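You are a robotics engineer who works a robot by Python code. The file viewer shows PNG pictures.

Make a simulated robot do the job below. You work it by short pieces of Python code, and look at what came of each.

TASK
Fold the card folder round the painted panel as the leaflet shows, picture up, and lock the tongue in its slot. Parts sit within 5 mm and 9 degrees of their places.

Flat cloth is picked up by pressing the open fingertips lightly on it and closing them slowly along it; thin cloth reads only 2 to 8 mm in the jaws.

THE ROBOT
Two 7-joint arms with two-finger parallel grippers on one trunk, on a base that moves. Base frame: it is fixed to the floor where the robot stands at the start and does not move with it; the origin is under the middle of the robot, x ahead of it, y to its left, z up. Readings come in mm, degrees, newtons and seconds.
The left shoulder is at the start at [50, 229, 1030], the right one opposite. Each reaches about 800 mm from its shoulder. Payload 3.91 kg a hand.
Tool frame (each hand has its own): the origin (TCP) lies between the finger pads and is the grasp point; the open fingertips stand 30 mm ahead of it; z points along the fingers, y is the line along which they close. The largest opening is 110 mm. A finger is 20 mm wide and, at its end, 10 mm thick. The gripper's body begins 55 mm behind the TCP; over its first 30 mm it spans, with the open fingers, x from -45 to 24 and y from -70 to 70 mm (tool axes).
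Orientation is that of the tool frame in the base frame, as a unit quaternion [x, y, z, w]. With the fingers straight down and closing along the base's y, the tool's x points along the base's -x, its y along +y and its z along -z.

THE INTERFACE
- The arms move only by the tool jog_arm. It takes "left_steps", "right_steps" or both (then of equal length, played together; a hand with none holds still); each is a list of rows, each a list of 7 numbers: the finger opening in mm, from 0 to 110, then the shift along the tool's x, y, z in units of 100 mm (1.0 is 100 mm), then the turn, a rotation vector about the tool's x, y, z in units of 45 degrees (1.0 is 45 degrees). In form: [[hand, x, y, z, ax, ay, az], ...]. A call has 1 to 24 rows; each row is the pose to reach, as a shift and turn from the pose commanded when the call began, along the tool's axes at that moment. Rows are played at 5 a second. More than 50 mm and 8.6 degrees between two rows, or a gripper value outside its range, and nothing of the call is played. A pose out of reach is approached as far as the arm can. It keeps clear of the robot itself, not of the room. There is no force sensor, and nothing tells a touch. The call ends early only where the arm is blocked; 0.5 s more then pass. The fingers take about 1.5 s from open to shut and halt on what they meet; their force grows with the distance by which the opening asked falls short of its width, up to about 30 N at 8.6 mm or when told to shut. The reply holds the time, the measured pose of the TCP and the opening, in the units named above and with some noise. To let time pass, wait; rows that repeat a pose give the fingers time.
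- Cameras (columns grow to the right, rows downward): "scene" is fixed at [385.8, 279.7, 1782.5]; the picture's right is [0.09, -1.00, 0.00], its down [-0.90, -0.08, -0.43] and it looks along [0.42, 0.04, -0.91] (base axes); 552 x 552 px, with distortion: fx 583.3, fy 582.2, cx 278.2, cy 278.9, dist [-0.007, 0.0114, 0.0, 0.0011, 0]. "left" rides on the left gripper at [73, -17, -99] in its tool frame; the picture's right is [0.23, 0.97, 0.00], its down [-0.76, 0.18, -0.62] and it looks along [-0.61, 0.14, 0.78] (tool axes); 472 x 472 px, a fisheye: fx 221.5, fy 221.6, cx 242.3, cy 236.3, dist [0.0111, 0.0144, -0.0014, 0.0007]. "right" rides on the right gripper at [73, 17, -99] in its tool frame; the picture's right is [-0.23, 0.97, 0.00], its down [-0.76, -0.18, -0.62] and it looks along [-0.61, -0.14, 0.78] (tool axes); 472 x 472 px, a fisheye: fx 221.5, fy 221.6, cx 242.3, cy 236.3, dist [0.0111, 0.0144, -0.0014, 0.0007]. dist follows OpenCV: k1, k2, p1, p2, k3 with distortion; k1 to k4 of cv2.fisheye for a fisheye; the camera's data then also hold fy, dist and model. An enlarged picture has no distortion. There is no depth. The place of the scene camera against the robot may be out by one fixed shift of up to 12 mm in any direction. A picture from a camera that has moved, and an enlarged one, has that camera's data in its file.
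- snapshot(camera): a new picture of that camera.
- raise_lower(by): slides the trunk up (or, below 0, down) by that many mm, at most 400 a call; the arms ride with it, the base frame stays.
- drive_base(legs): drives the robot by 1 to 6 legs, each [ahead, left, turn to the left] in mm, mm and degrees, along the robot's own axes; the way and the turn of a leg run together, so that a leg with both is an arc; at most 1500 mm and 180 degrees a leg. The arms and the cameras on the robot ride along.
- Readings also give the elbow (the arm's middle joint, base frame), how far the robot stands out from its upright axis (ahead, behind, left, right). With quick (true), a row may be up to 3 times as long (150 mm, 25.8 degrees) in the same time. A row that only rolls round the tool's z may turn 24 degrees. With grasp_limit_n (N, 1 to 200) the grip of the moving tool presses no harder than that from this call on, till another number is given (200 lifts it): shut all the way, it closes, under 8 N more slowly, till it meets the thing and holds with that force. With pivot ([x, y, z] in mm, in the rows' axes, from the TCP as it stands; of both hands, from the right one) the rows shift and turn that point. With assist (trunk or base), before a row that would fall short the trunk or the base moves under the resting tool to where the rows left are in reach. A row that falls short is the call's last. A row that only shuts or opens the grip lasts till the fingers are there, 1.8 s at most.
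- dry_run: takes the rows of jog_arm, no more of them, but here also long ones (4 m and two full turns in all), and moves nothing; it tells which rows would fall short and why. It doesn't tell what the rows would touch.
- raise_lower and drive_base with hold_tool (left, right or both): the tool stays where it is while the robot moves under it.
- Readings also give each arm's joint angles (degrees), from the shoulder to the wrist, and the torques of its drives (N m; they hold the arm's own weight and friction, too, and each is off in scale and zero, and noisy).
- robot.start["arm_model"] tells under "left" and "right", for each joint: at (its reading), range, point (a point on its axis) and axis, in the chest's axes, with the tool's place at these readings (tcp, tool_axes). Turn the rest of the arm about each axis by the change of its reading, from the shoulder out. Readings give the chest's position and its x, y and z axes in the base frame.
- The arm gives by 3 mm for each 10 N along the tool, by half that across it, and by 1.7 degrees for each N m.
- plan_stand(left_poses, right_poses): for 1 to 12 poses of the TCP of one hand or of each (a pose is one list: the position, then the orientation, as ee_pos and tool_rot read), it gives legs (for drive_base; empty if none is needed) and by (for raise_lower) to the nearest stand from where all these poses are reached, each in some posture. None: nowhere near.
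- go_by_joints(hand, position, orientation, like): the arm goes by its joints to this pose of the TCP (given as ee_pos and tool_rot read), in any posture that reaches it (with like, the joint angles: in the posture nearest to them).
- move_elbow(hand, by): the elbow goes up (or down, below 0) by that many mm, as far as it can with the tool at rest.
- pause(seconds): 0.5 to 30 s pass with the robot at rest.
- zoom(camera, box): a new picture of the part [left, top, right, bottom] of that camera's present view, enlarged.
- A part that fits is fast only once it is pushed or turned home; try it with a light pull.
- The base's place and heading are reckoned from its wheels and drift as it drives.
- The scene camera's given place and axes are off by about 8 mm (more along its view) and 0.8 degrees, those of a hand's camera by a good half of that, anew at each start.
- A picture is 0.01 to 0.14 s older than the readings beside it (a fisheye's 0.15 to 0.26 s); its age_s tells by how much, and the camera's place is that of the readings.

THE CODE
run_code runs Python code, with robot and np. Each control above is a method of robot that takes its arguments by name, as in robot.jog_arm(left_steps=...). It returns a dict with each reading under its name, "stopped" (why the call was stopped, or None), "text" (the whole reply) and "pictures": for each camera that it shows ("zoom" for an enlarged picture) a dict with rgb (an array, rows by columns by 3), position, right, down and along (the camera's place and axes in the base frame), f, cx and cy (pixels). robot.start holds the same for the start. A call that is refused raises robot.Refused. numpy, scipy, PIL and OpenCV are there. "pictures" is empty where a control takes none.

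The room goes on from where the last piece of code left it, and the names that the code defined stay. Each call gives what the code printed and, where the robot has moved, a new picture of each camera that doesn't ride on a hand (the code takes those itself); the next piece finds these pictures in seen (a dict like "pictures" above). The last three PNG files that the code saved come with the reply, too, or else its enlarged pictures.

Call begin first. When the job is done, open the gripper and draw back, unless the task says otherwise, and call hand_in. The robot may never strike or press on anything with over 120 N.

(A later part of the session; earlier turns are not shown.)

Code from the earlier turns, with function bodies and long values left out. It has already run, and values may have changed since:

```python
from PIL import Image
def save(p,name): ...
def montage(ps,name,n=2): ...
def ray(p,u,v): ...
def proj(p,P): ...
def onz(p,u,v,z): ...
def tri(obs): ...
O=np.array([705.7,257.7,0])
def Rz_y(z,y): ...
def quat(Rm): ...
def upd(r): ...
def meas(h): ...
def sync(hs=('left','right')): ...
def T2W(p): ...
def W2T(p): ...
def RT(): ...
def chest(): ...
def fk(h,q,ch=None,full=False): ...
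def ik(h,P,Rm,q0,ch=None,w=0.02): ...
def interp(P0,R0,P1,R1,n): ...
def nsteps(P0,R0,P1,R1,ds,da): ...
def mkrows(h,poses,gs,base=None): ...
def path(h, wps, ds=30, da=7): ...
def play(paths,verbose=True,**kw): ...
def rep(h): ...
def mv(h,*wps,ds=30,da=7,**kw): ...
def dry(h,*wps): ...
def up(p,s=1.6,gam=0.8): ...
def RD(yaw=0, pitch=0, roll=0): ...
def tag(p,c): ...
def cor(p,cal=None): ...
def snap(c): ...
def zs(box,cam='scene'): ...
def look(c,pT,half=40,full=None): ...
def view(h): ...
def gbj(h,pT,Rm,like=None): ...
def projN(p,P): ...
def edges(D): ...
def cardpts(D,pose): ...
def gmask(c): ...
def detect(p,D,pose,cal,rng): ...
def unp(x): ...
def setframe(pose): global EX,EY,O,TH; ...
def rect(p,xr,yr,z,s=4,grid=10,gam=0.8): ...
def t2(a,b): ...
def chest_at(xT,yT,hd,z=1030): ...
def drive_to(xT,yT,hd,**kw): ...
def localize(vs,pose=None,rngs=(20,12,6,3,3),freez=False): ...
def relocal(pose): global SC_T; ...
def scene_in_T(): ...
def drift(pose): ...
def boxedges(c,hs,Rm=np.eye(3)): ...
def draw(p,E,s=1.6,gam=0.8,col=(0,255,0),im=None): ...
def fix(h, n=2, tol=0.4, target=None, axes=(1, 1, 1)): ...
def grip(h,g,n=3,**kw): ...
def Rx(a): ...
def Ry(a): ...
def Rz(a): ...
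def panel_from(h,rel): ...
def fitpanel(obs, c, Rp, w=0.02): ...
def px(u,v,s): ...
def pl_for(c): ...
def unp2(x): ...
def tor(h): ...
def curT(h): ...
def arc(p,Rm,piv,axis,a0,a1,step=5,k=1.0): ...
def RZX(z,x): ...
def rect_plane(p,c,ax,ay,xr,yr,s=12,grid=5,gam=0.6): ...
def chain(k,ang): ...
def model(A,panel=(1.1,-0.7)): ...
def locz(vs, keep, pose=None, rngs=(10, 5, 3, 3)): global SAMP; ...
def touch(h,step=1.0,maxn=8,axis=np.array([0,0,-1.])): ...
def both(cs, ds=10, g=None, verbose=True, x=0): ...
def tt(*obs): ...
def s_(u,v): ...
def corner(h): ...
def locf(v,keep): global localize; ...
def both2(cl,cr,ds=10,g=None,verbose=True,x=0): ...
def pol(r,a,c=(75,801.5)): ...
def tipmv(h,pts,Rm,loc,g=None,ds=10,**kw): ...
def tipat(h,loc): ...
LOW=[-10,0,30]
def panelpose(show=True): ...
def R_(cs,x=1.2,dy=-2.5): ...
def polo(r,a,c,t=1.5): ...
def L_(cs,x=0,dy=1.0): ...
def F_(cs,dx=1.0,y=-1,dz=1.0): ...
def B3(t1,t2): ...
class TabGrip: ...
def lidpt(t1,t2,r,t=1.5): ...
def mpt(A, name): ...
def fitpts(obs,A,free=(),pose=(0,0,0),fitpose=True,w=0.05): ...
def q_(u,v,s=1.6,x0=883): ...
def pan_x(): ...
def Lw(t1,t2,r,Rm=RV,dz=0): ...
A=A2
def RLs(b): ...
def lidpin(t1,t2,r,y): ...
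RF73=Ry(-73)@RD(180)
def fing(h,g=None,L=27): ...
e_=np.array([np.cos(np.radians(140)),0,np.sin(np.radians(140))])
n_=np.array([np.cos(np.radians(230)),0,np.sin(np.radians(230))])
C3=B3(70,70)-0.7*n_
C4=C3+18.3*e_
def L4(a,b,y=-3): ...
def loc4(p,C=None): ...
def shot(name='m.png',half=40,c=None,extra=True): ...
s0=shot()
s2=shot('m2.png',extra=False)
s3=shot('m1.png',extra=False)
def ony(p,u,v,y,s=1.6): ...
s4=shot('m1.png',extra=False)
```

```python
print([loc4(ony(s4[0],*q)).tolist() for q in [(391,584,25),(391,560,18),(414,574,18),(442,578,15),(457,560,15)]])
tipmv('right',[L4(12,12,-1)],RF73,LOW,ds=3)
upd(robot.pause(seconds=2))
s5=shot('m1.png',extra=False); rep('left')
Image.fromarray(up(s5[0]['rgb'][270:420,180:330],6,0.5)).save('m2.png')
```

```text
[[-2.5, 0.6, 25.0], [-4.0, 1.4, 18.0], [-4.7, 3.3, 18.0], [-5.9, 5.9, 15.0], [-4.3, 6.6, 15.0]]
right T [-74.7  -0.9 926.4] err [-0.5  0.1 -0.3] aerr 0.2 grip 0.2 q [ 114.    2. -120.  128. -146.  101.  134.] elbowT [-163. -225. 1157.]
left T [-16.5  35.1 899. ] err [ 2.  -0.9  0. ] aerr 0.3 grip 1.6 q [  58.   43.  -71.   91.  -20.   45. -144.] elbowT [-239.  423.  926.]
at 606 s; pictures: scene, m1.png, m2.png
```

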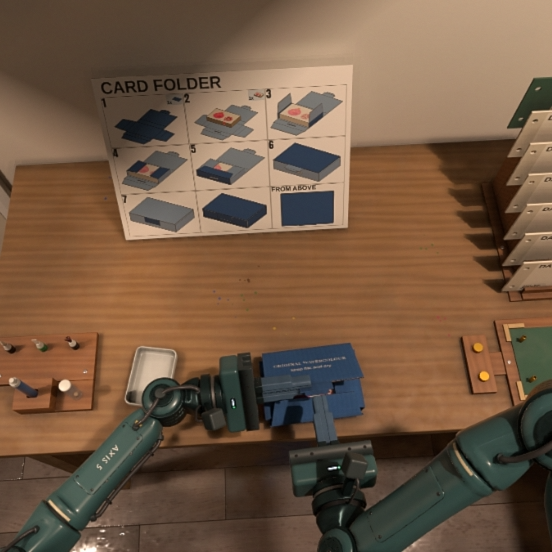

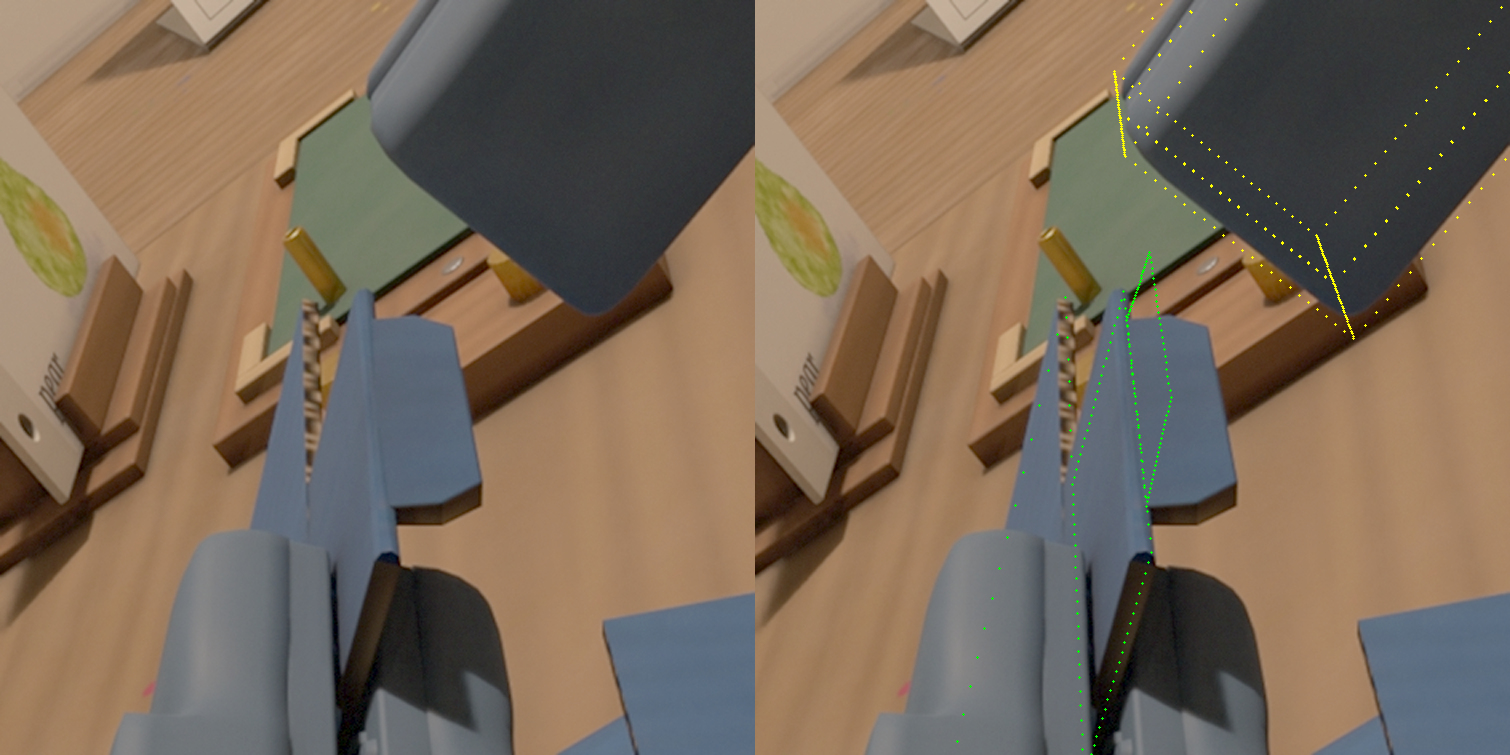

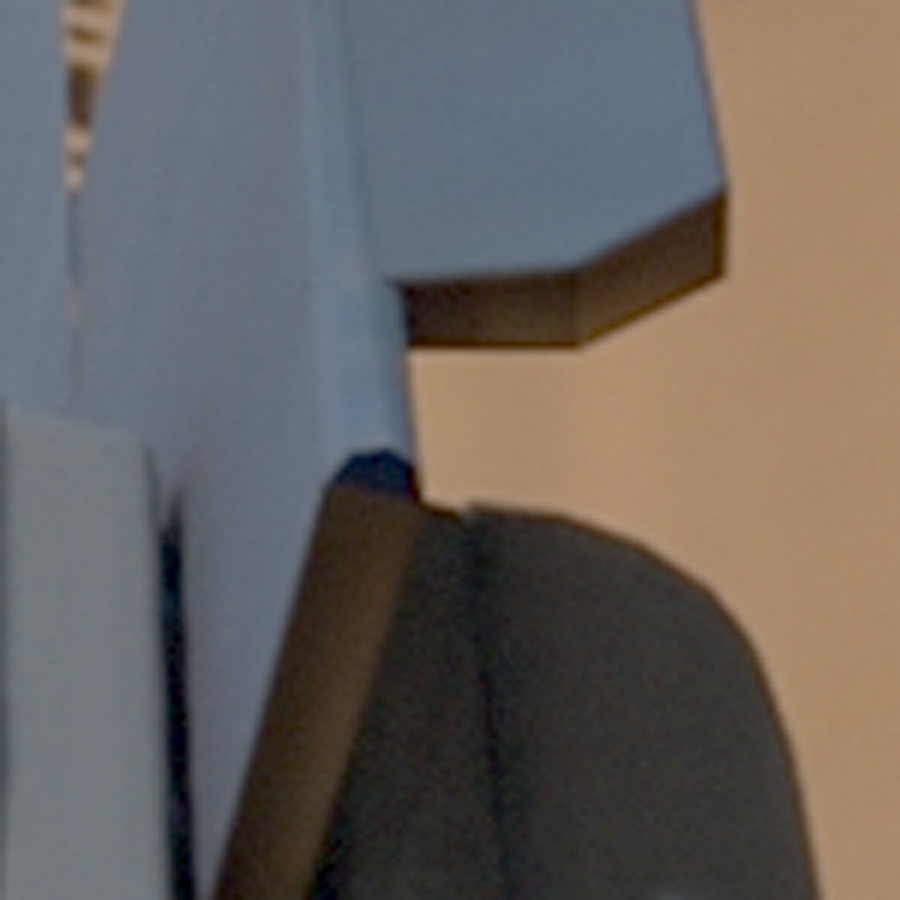

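```python
def tipang(z,outer,inner,x0=180,y0=270):
    # points given in the 6x crop
    r=[]
    for pts in (outer,inner):
        P=[loc4(ony(z,u/6+x0+.5/6-.5,v/6+y0+.5/6-.5,y,1)) for u,v,y in pts]
        Pf=[ (lambda d: np.array([d@e_,d@n_]))(ony(z,u/6+x0+.5/6-.5,v/6+y0+.5/6-.5,y,1)-C4) for u,v,y in pts]
        d=Pf[-1]-Pf[0]; d2=Pf[1]-Pf[0]; r.append((np.degrees(np.arctan2(d[1],d[0])).round(1),np.degrees(np.arctan2(d2[1],d2[0])).round(1),[p.tolist() for p in P]))
    for x in r: print(x)
tipang(s5[0],[(402,284,18),(578,268,18),(727,190,15)],[(410,347,18),(580,346,18),(727,275,15)])
tipang(s4[0],[(380,378,18),(525,470,18),(636,480,15)],[(388,475,18),(475,537,18),(580,548,15)])
# far side, and the tab's own direction
print([loc4(ony(s5[0],*q)).tolist() for q in [(376,320,-18),(415,315,-18),(453,326,-15)]])
print([loc4(ony(s5[0],*q)).tolist() for q in [(399,566,25),(362,680,25),(378,563,25),(343,680,25)]])
```

```text
(np.float64(72.1), np.float64(71.0), [[-0.1, 1.0, 18.0], [1.0, 4.0, 18.0], [1.8, 6.9, 15.0]])
(np.float64(76.3), np.float64(76.2), [[-1.2, 1.4, 18.0], [-0.5, 4.5, 18.0], [0.2, 7.4, 15.0]])
(np.float64(110.9), np.float64(110.4), [[-2.1, 0.7, 18.0], [-3.2, 3.9, 18.0], [-4.3, 6.6, 15.0]])
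(np.float64(113.8), np.float64(113.6), [[-3.9, 1.4, 18.0], [-4.8, 3.3, 18.0], [-5.9, 5.9, 15.0]])
[[0.0, 1.1, -18.0], [1.2, 4.2, -18.0], [2.1, 7.0, -15.0]]
[[-0.9, 1.1, 25.0], [-9.8, 1.0, 25.0], [-1.1, -0.3, 25.0], [-10.1, -0.3, 25.0]]
at 606 s; pictures: none, as the robot has not moved
```

```python
tipmv('right',[L4(22,14,-1)],RF73,LOW,ds=6)
mv('left',*[(lidpin(t,t,105,36),RLs(2*t),0) for t in (67.5,65,62.5,60)],ds=8,da=3)
def setloc(t1,t2,db=-0.3,da=0):
    global e_,n_,C3,C4
    b=np.radians(t1+t2); e_=np.array([np.cos(b),0,np.sin(b)]); n_=np.array([-np.sin(b),0,np.cos(b)]); C3=B3(t1,t2)+db*n_+da*e_; C4=C3+18.3*e_
setloc(60,60); A['B']=[60,60,0,74]
tipmv('right',[L4(16,14,-1),L4(8,11,-1)],RF73,LOW,ds=8)
print(loc4(tipat('right',LOW)))
s6=shot('m1.png'); rep('left')
```

```text
right T [-81.7  -1.1 933.2] err [ 1.5 -0.1  1.6] aerr 0.1 grip 0.2 q [ 117.    0. -120.  129. -143.  100.  137.] elbowT [-168. -215. 1178.]
left T [ 15.3  34.3 919.3] err [ 0.8 -1.7 -0.6] aerr 0.2 grip 1.6 q [  65.   40.  -75.   84.  -16.   48. -124.] elbowT [-216.  415.  942.]
right T [-32.7  -1.2 955.3] err [ 1.  -0.2  1.1] aerr 0.1 grip 0.2 q [ 120.    5. -121.  122. -144.   90.  130.] elbowT [-174. -240. 1190.]
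[ 8.5  9.6 -1.2]
left T [ 15.3  34.7 918.8] err [ 0.8 -1.3 -1.1] aerr 0.3 grip 1.6 q [  65.   40.  -75.   84.  -16.   48. -125.] elbowT [-216.  414.  943.]
at 611 s; pictures: scene, m1.png
```

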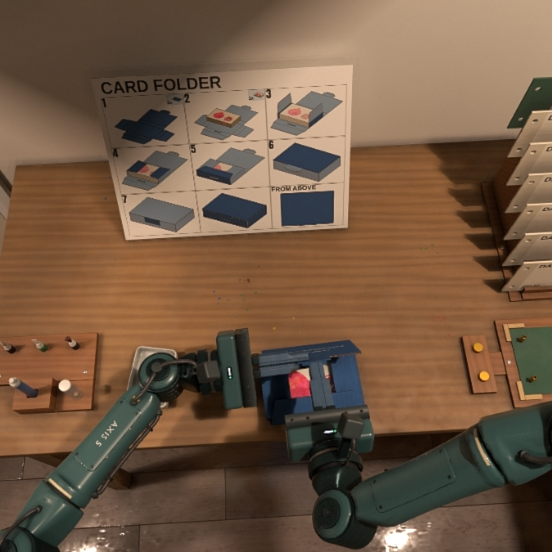

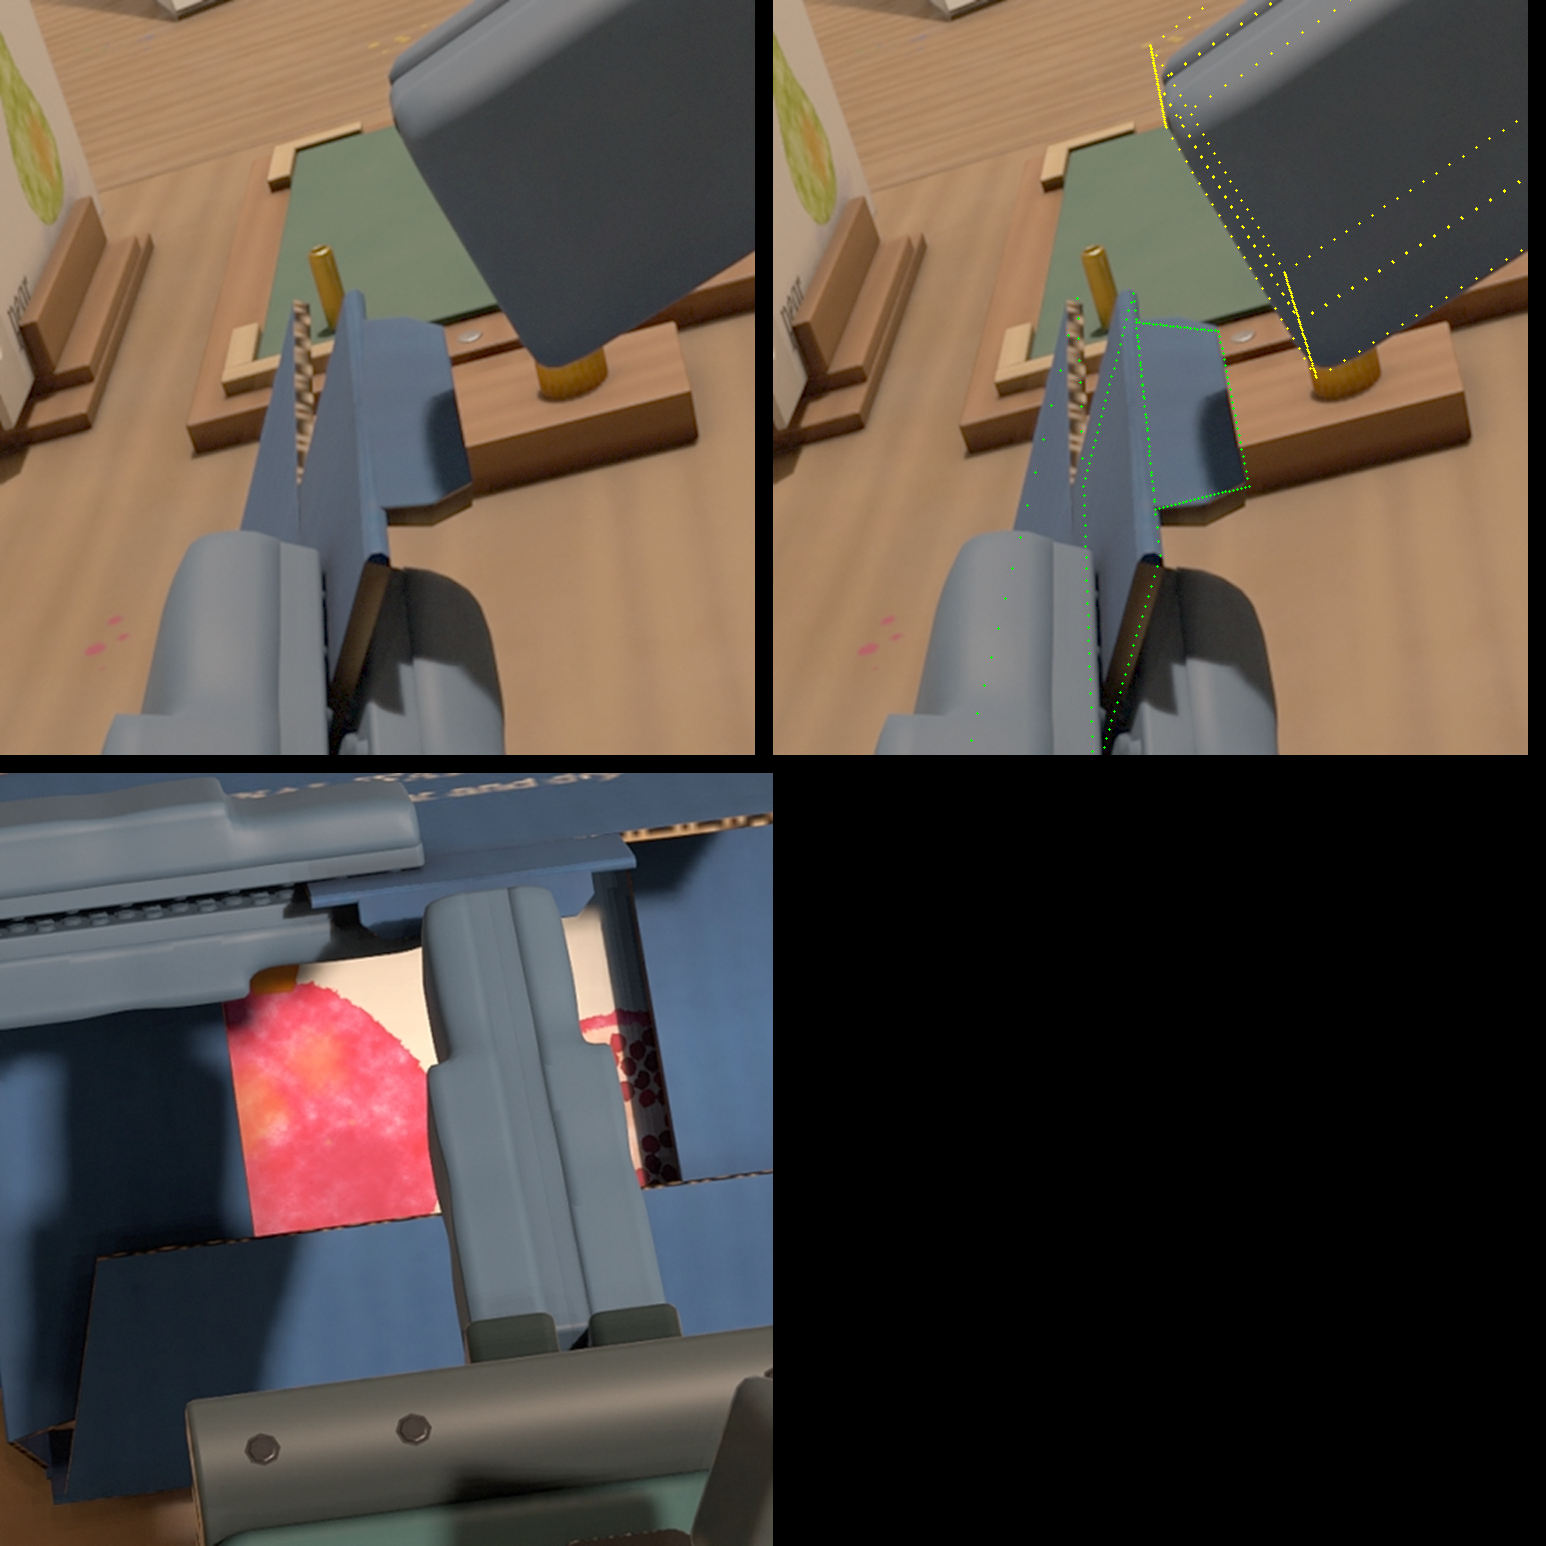

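```python
tipmv('right',[L4(1,10.5,-1),L4(-3.5,10,-1)],RF73,LOW,ds=1.5)
print(loc4(tipat('right',LOW)),tor('right'))
s7=shot('m1.png',extra=False); rep('left')
tipmv('right',[L4(-6.5,8.7,-1)],RF73,LOW,ds=1.0)
print(loc4(tipat('right',LOW)),tor('right'))
s8=shot('m2.png',extra=False); rep('left')
Image.fromarray(up(s8[0]['rgb'][270:420,180:330],6,0.5)).save('m3.png')
```

```text
right T [-28.1  -0.8 945.9] err [-1.1  0.2  1.2] aerr 0.2 grip 0.2 q [ 118.    5. -122.  122. -146.   90.  130.] elbowT [-172. -236. 1182.]
[-1.9 10.3 -0.7] [11.3  4.1  3.3 -1.4 -0.5  0.6  0.1]
left T [ 15.4  34.5 918.8] err [ 0.9 -1.5 -1.1] aerr 0.2 grip 1.6 q [  65.   40.  -75.   84.  -16.   48. -125.] elbowT [-216.  414.  943.]
right T [-25.6  -3.1 942.8] err [-1.2 -2.1  0. ] aerr 0.2 grip 0.2 q [ 118.    5. -122.  121. -146.   90.  130.] elbowT [-169. -238. 1182.]
[-5.9  9.8 -3. ] [11.8  3.6  3.2 -2.5 -0.7  0.7  0.1]
left T [ 16.   34.7 917.9] err [ 1.5 -1.3 -2. ] aerr 0.4 grip 1.6 q [  65.   40.  -75.   84.  -16.   47. -124.] elbowT [-216.  414.  943.]
at 615 s; pictures: scene, m1.png, m2.png, m3.png
```

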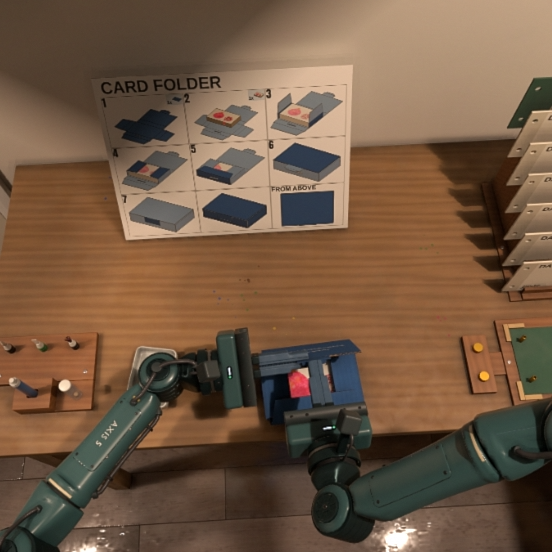

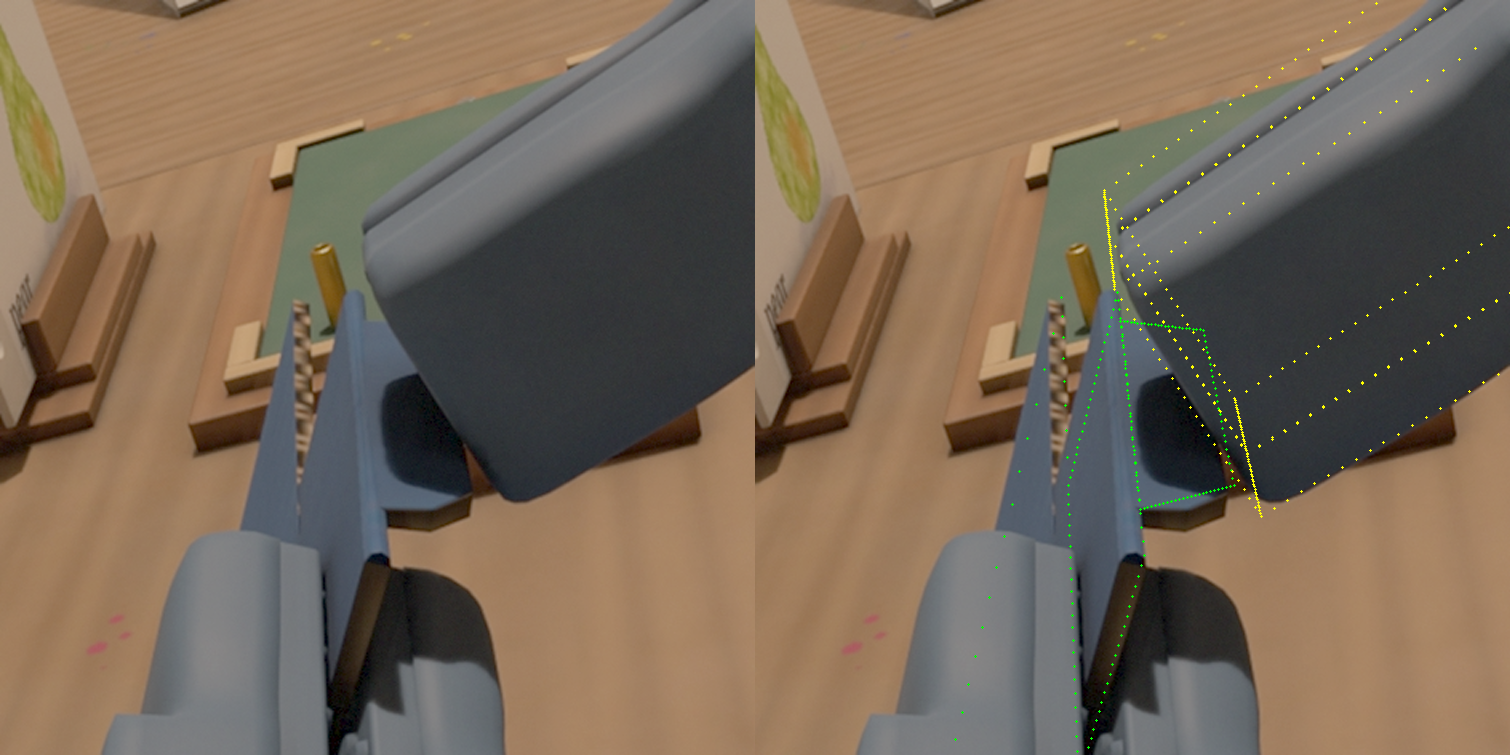

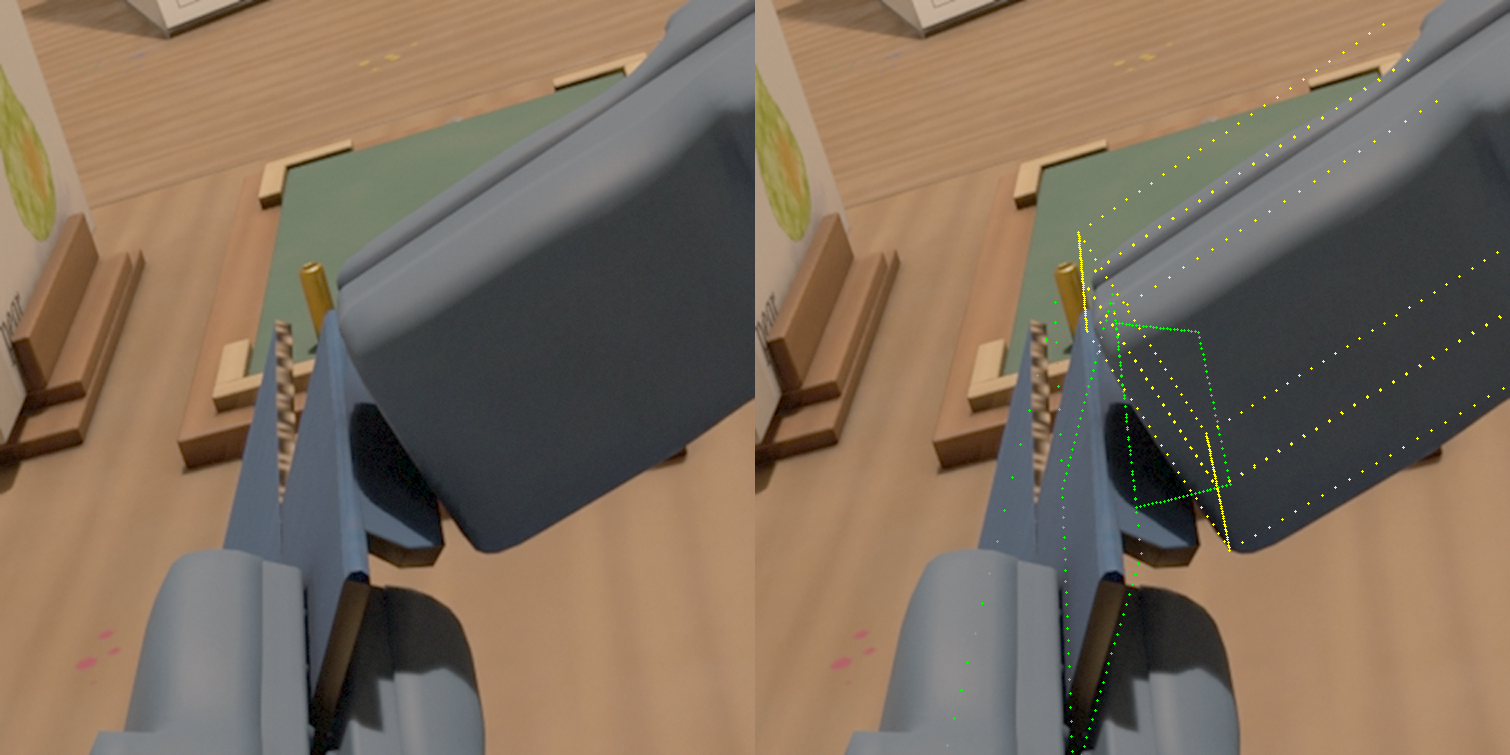

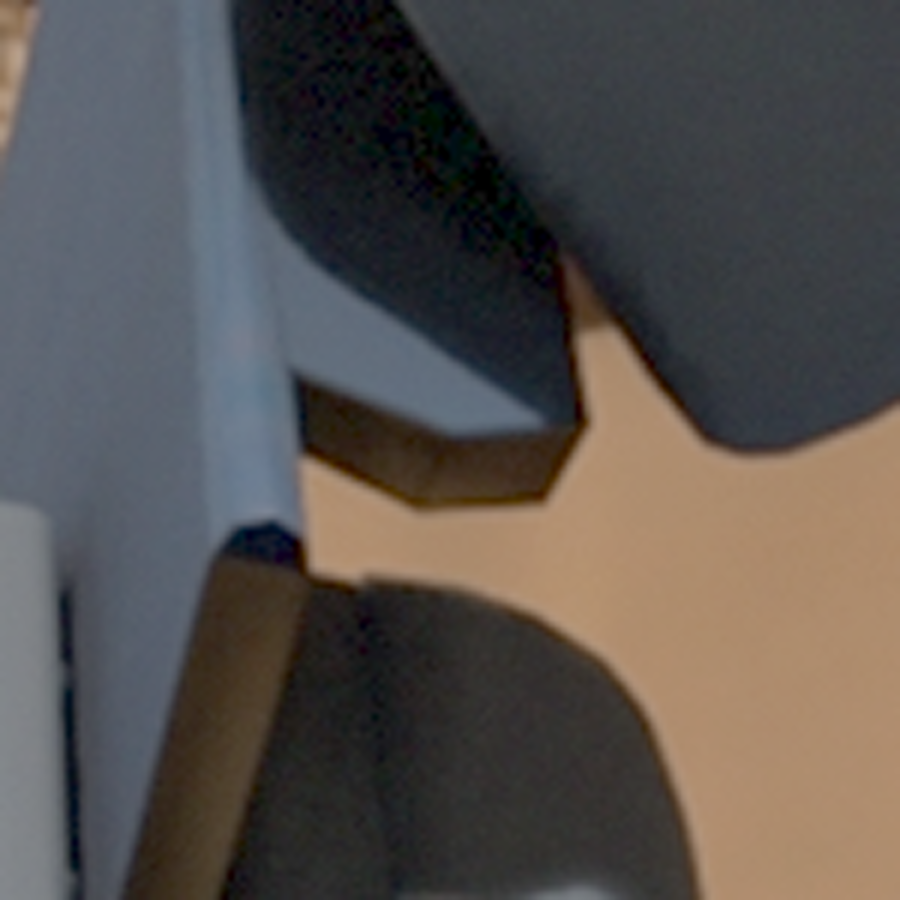

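```python
tipmv('right',[L4(-8.2,6.0,-1.5)],RF73,LOW,ds=1.0)
print(loc4(tipat('right',LOW)),tor('right'))
s9=shot('m2.png',extra=False); rep('left')
Image.fromarray(up(s9[0]['rgb'][270:420,180:330],6,0.5)).save('m3.png')
```

```text
right T [-23.   -2.6 942. ] err [-1.7 -1.1 -0.6] aerr 0.3 grip 0.2 q [ 118.    5. -122.  120. -146.   89.  130.] elbowT [-172. -239. 1181.]
[-7.9  8.  -2.6] [12.6  4.9  3.5 -3.2 -1.   0.9  0. ]
left T [ 17.2  34.8 921.5] err [ 2.7 -1.2  1.6] aerr 0.2 grip 1.6 q [  65.   40.  -75.   84.  -16.   47. -124.] elbowT [-216.  414.  943.]
at 617 s; pictures: scene, m2.png, m3.png
```

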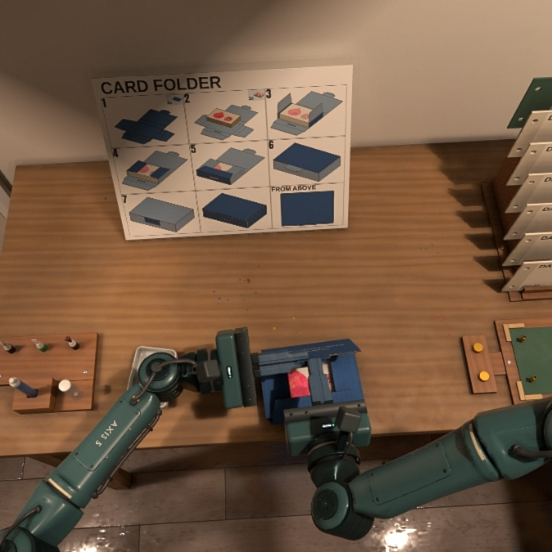

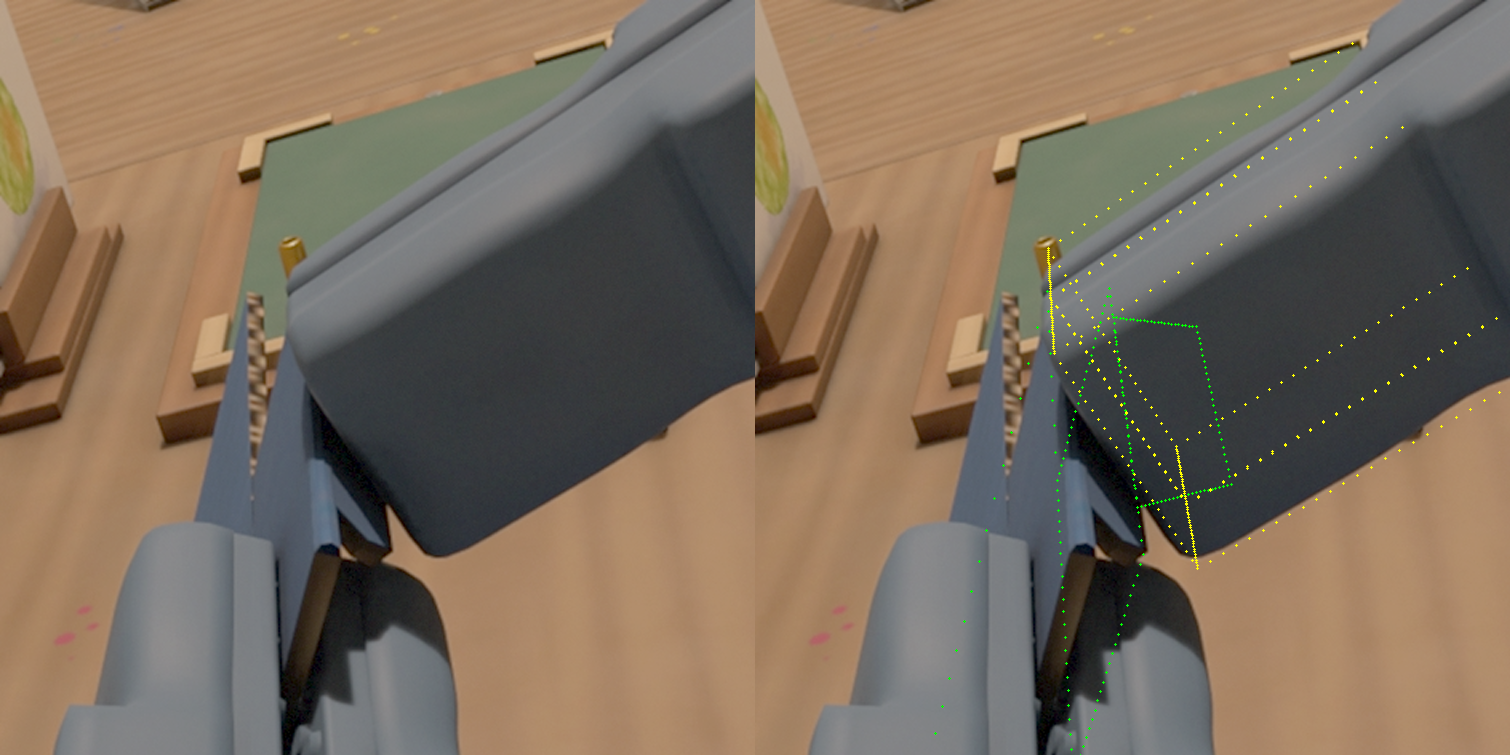

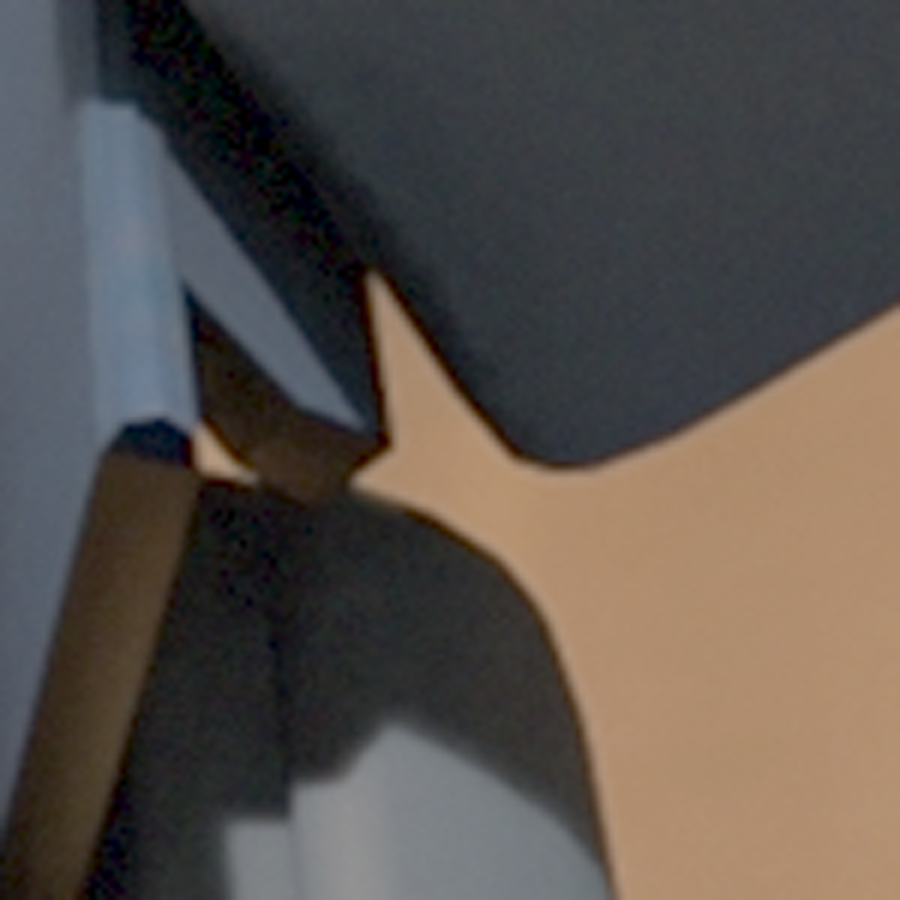

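```python
tipang(s9[0],[(187,292,18),(300,408,18),(389,440,15)],[(200,418,18),(262,482,18),(345,482,15)])
tipmv('right',[L4(-2,12,-1.5),L4(10,16,-1)],RF73,LOW,ds=3)
upd(robot.pause(seconds=2))
s10=shot('m1.png',extra=False); rep('left')
Image.fromarray(up(s10[0]['rgb'][270:420,180:330],6,0.5)).save('m2.png')
```

```text
(np.float64(124.2), np.float64(123.6), [[-0.9, -2.6, 18.0], [-2.6, 0.0, 18.0], [-4.3, 2.4, 15.0]])
(np.float64(120.2), np.float64(124.1), [[-3.2, -1.7, 18.0], [-4.2, -0.3, 18.0], [-5.3, 1.8, 15.0]])
right T [-37.6  -0.2 954.5] err [1.4 0.8 1.1] aerr 0.2 grip 0.2 q [ 119.    5. -120.  123. -144.   92.  130.] elbowT [-173. -240. 1189.]
left T [ 17.1  34.8 919.4] err [ 2.6 -1.2 -0.5] aerr 0.2 grip 1.6 q [  65.   40.  -75.   84.  -16.   48. -125.] elbowT [-216.  414.  943.]
at 621 s; pictures: scene, m1.png, m2.png
```

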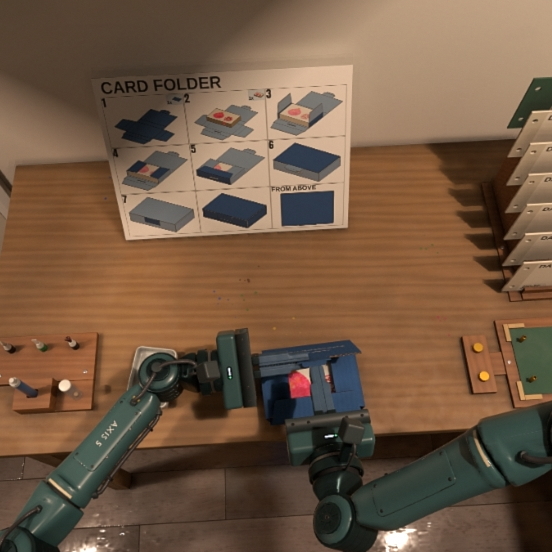

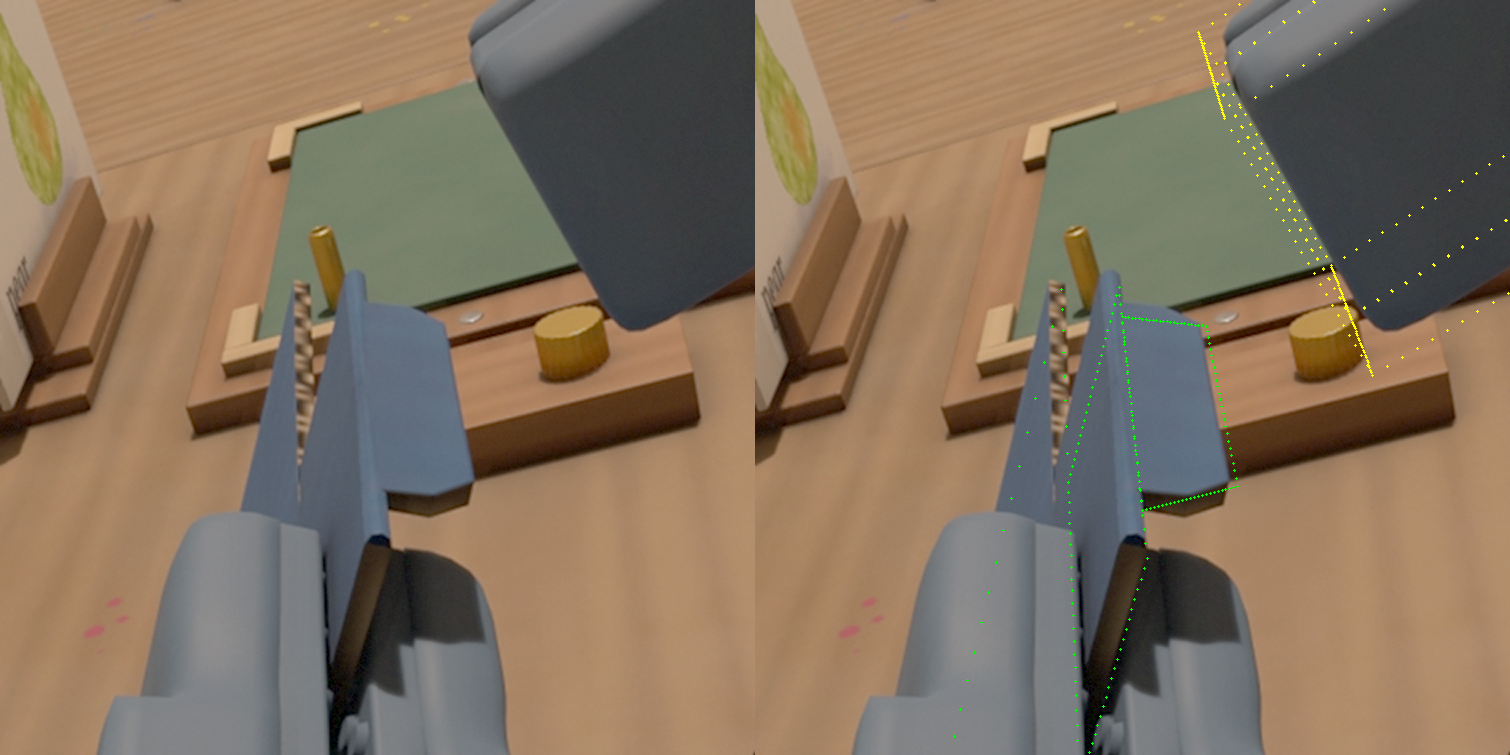

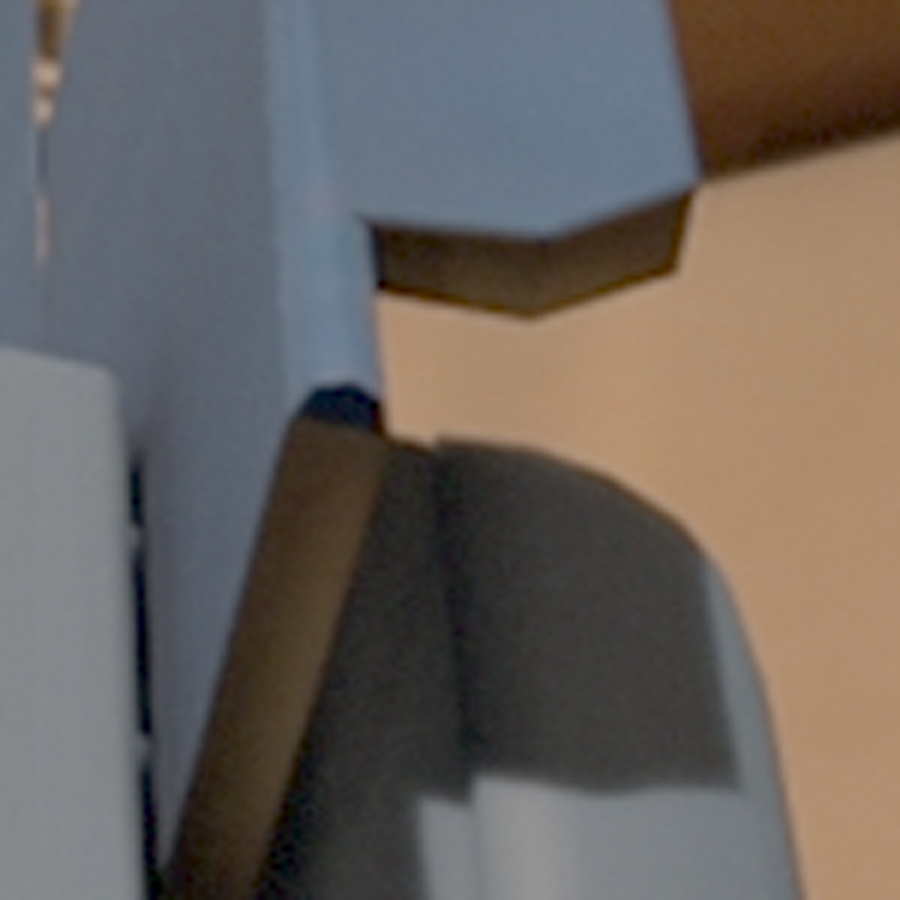

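```python
tipang(s10[0],[(372,220,18),(540,240,18),(697,186,15)],[(380,288,18),(525,318,18),(678,270,15)])
tipmv('right',[L4(1,10.5,-1.5),L4(-5,9,-1.5),L4(-8.2,6.0,-1.5),L4(-9.2,4.2,-1.5)],RF73,LOW,ds=1.2)
print(loc4(tipat('right',LOW)),tor('right'))
s11=shot('m1.png',extra=False); rep('left')
tipmv('right',[L4(-2,12,-1.5),L4(10,16,-1)],RF73,LOW,ds=3)
upd(robot.pause(seconds=2))
s12=shot('m2.png',extra=False); rep('left')
montage([up(s11[0]['rgb'][270:420,160:310],6,0.5),up(s12[0]['rgb'][270:420,180:330],6,0.5)],'m3.png',2)
```

```text
(np.float64(83.7), np.float64(84.1), [[1.4, -0.0, 18.0], [1.7, 3.0, 18.0], [2.0, 6.1, 15.0]])
(np.float64(87.6), np.float64(89.4), [[0.1, 0.4, 18.0], [0.2, 3.1, 18.0], [0.4, 6.2, 15.0]])
right T [-20.5  -0.6 943.5] err [-1.3  0.9  0.8] aerr 0.2 grip 0.2 q [ 118.    5. -122.  120. -146.   89.  130.] elbowT [-170. -240. 1179.]
[-7.8  5.  -0.5] [12.2  4.8  3.2 -3.5 -1.   0.8  0. ]
left T [ 16.7  35.5 918.8] err [ 2.2 -0.5 -1.1] aerr 0.6 grip 1.6 q [  65.   40.  -75.   84.  -16.   47. -125.] elbowT [-219.  413.  943.]
right T [-38.6  -1.5 953.8] err [ 0.4 -0.5  0.4] aerr 0.1 grip 0.2 q [ 119.    5. -120.  124. -144.   92.  130.] elbowT [-175. -236. 1187.]
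left T [ 15.4  34.8 919.7] err [ 0.9 -1.2 -0.2] aerr 0.2 grip 1.6 q [  65.   40.  -75.   84.  -16.   48. -125.] elbowT [-218.  412.  947.]
at 631 s; pictures: scene, m1.png, m2.png, m3.png
```

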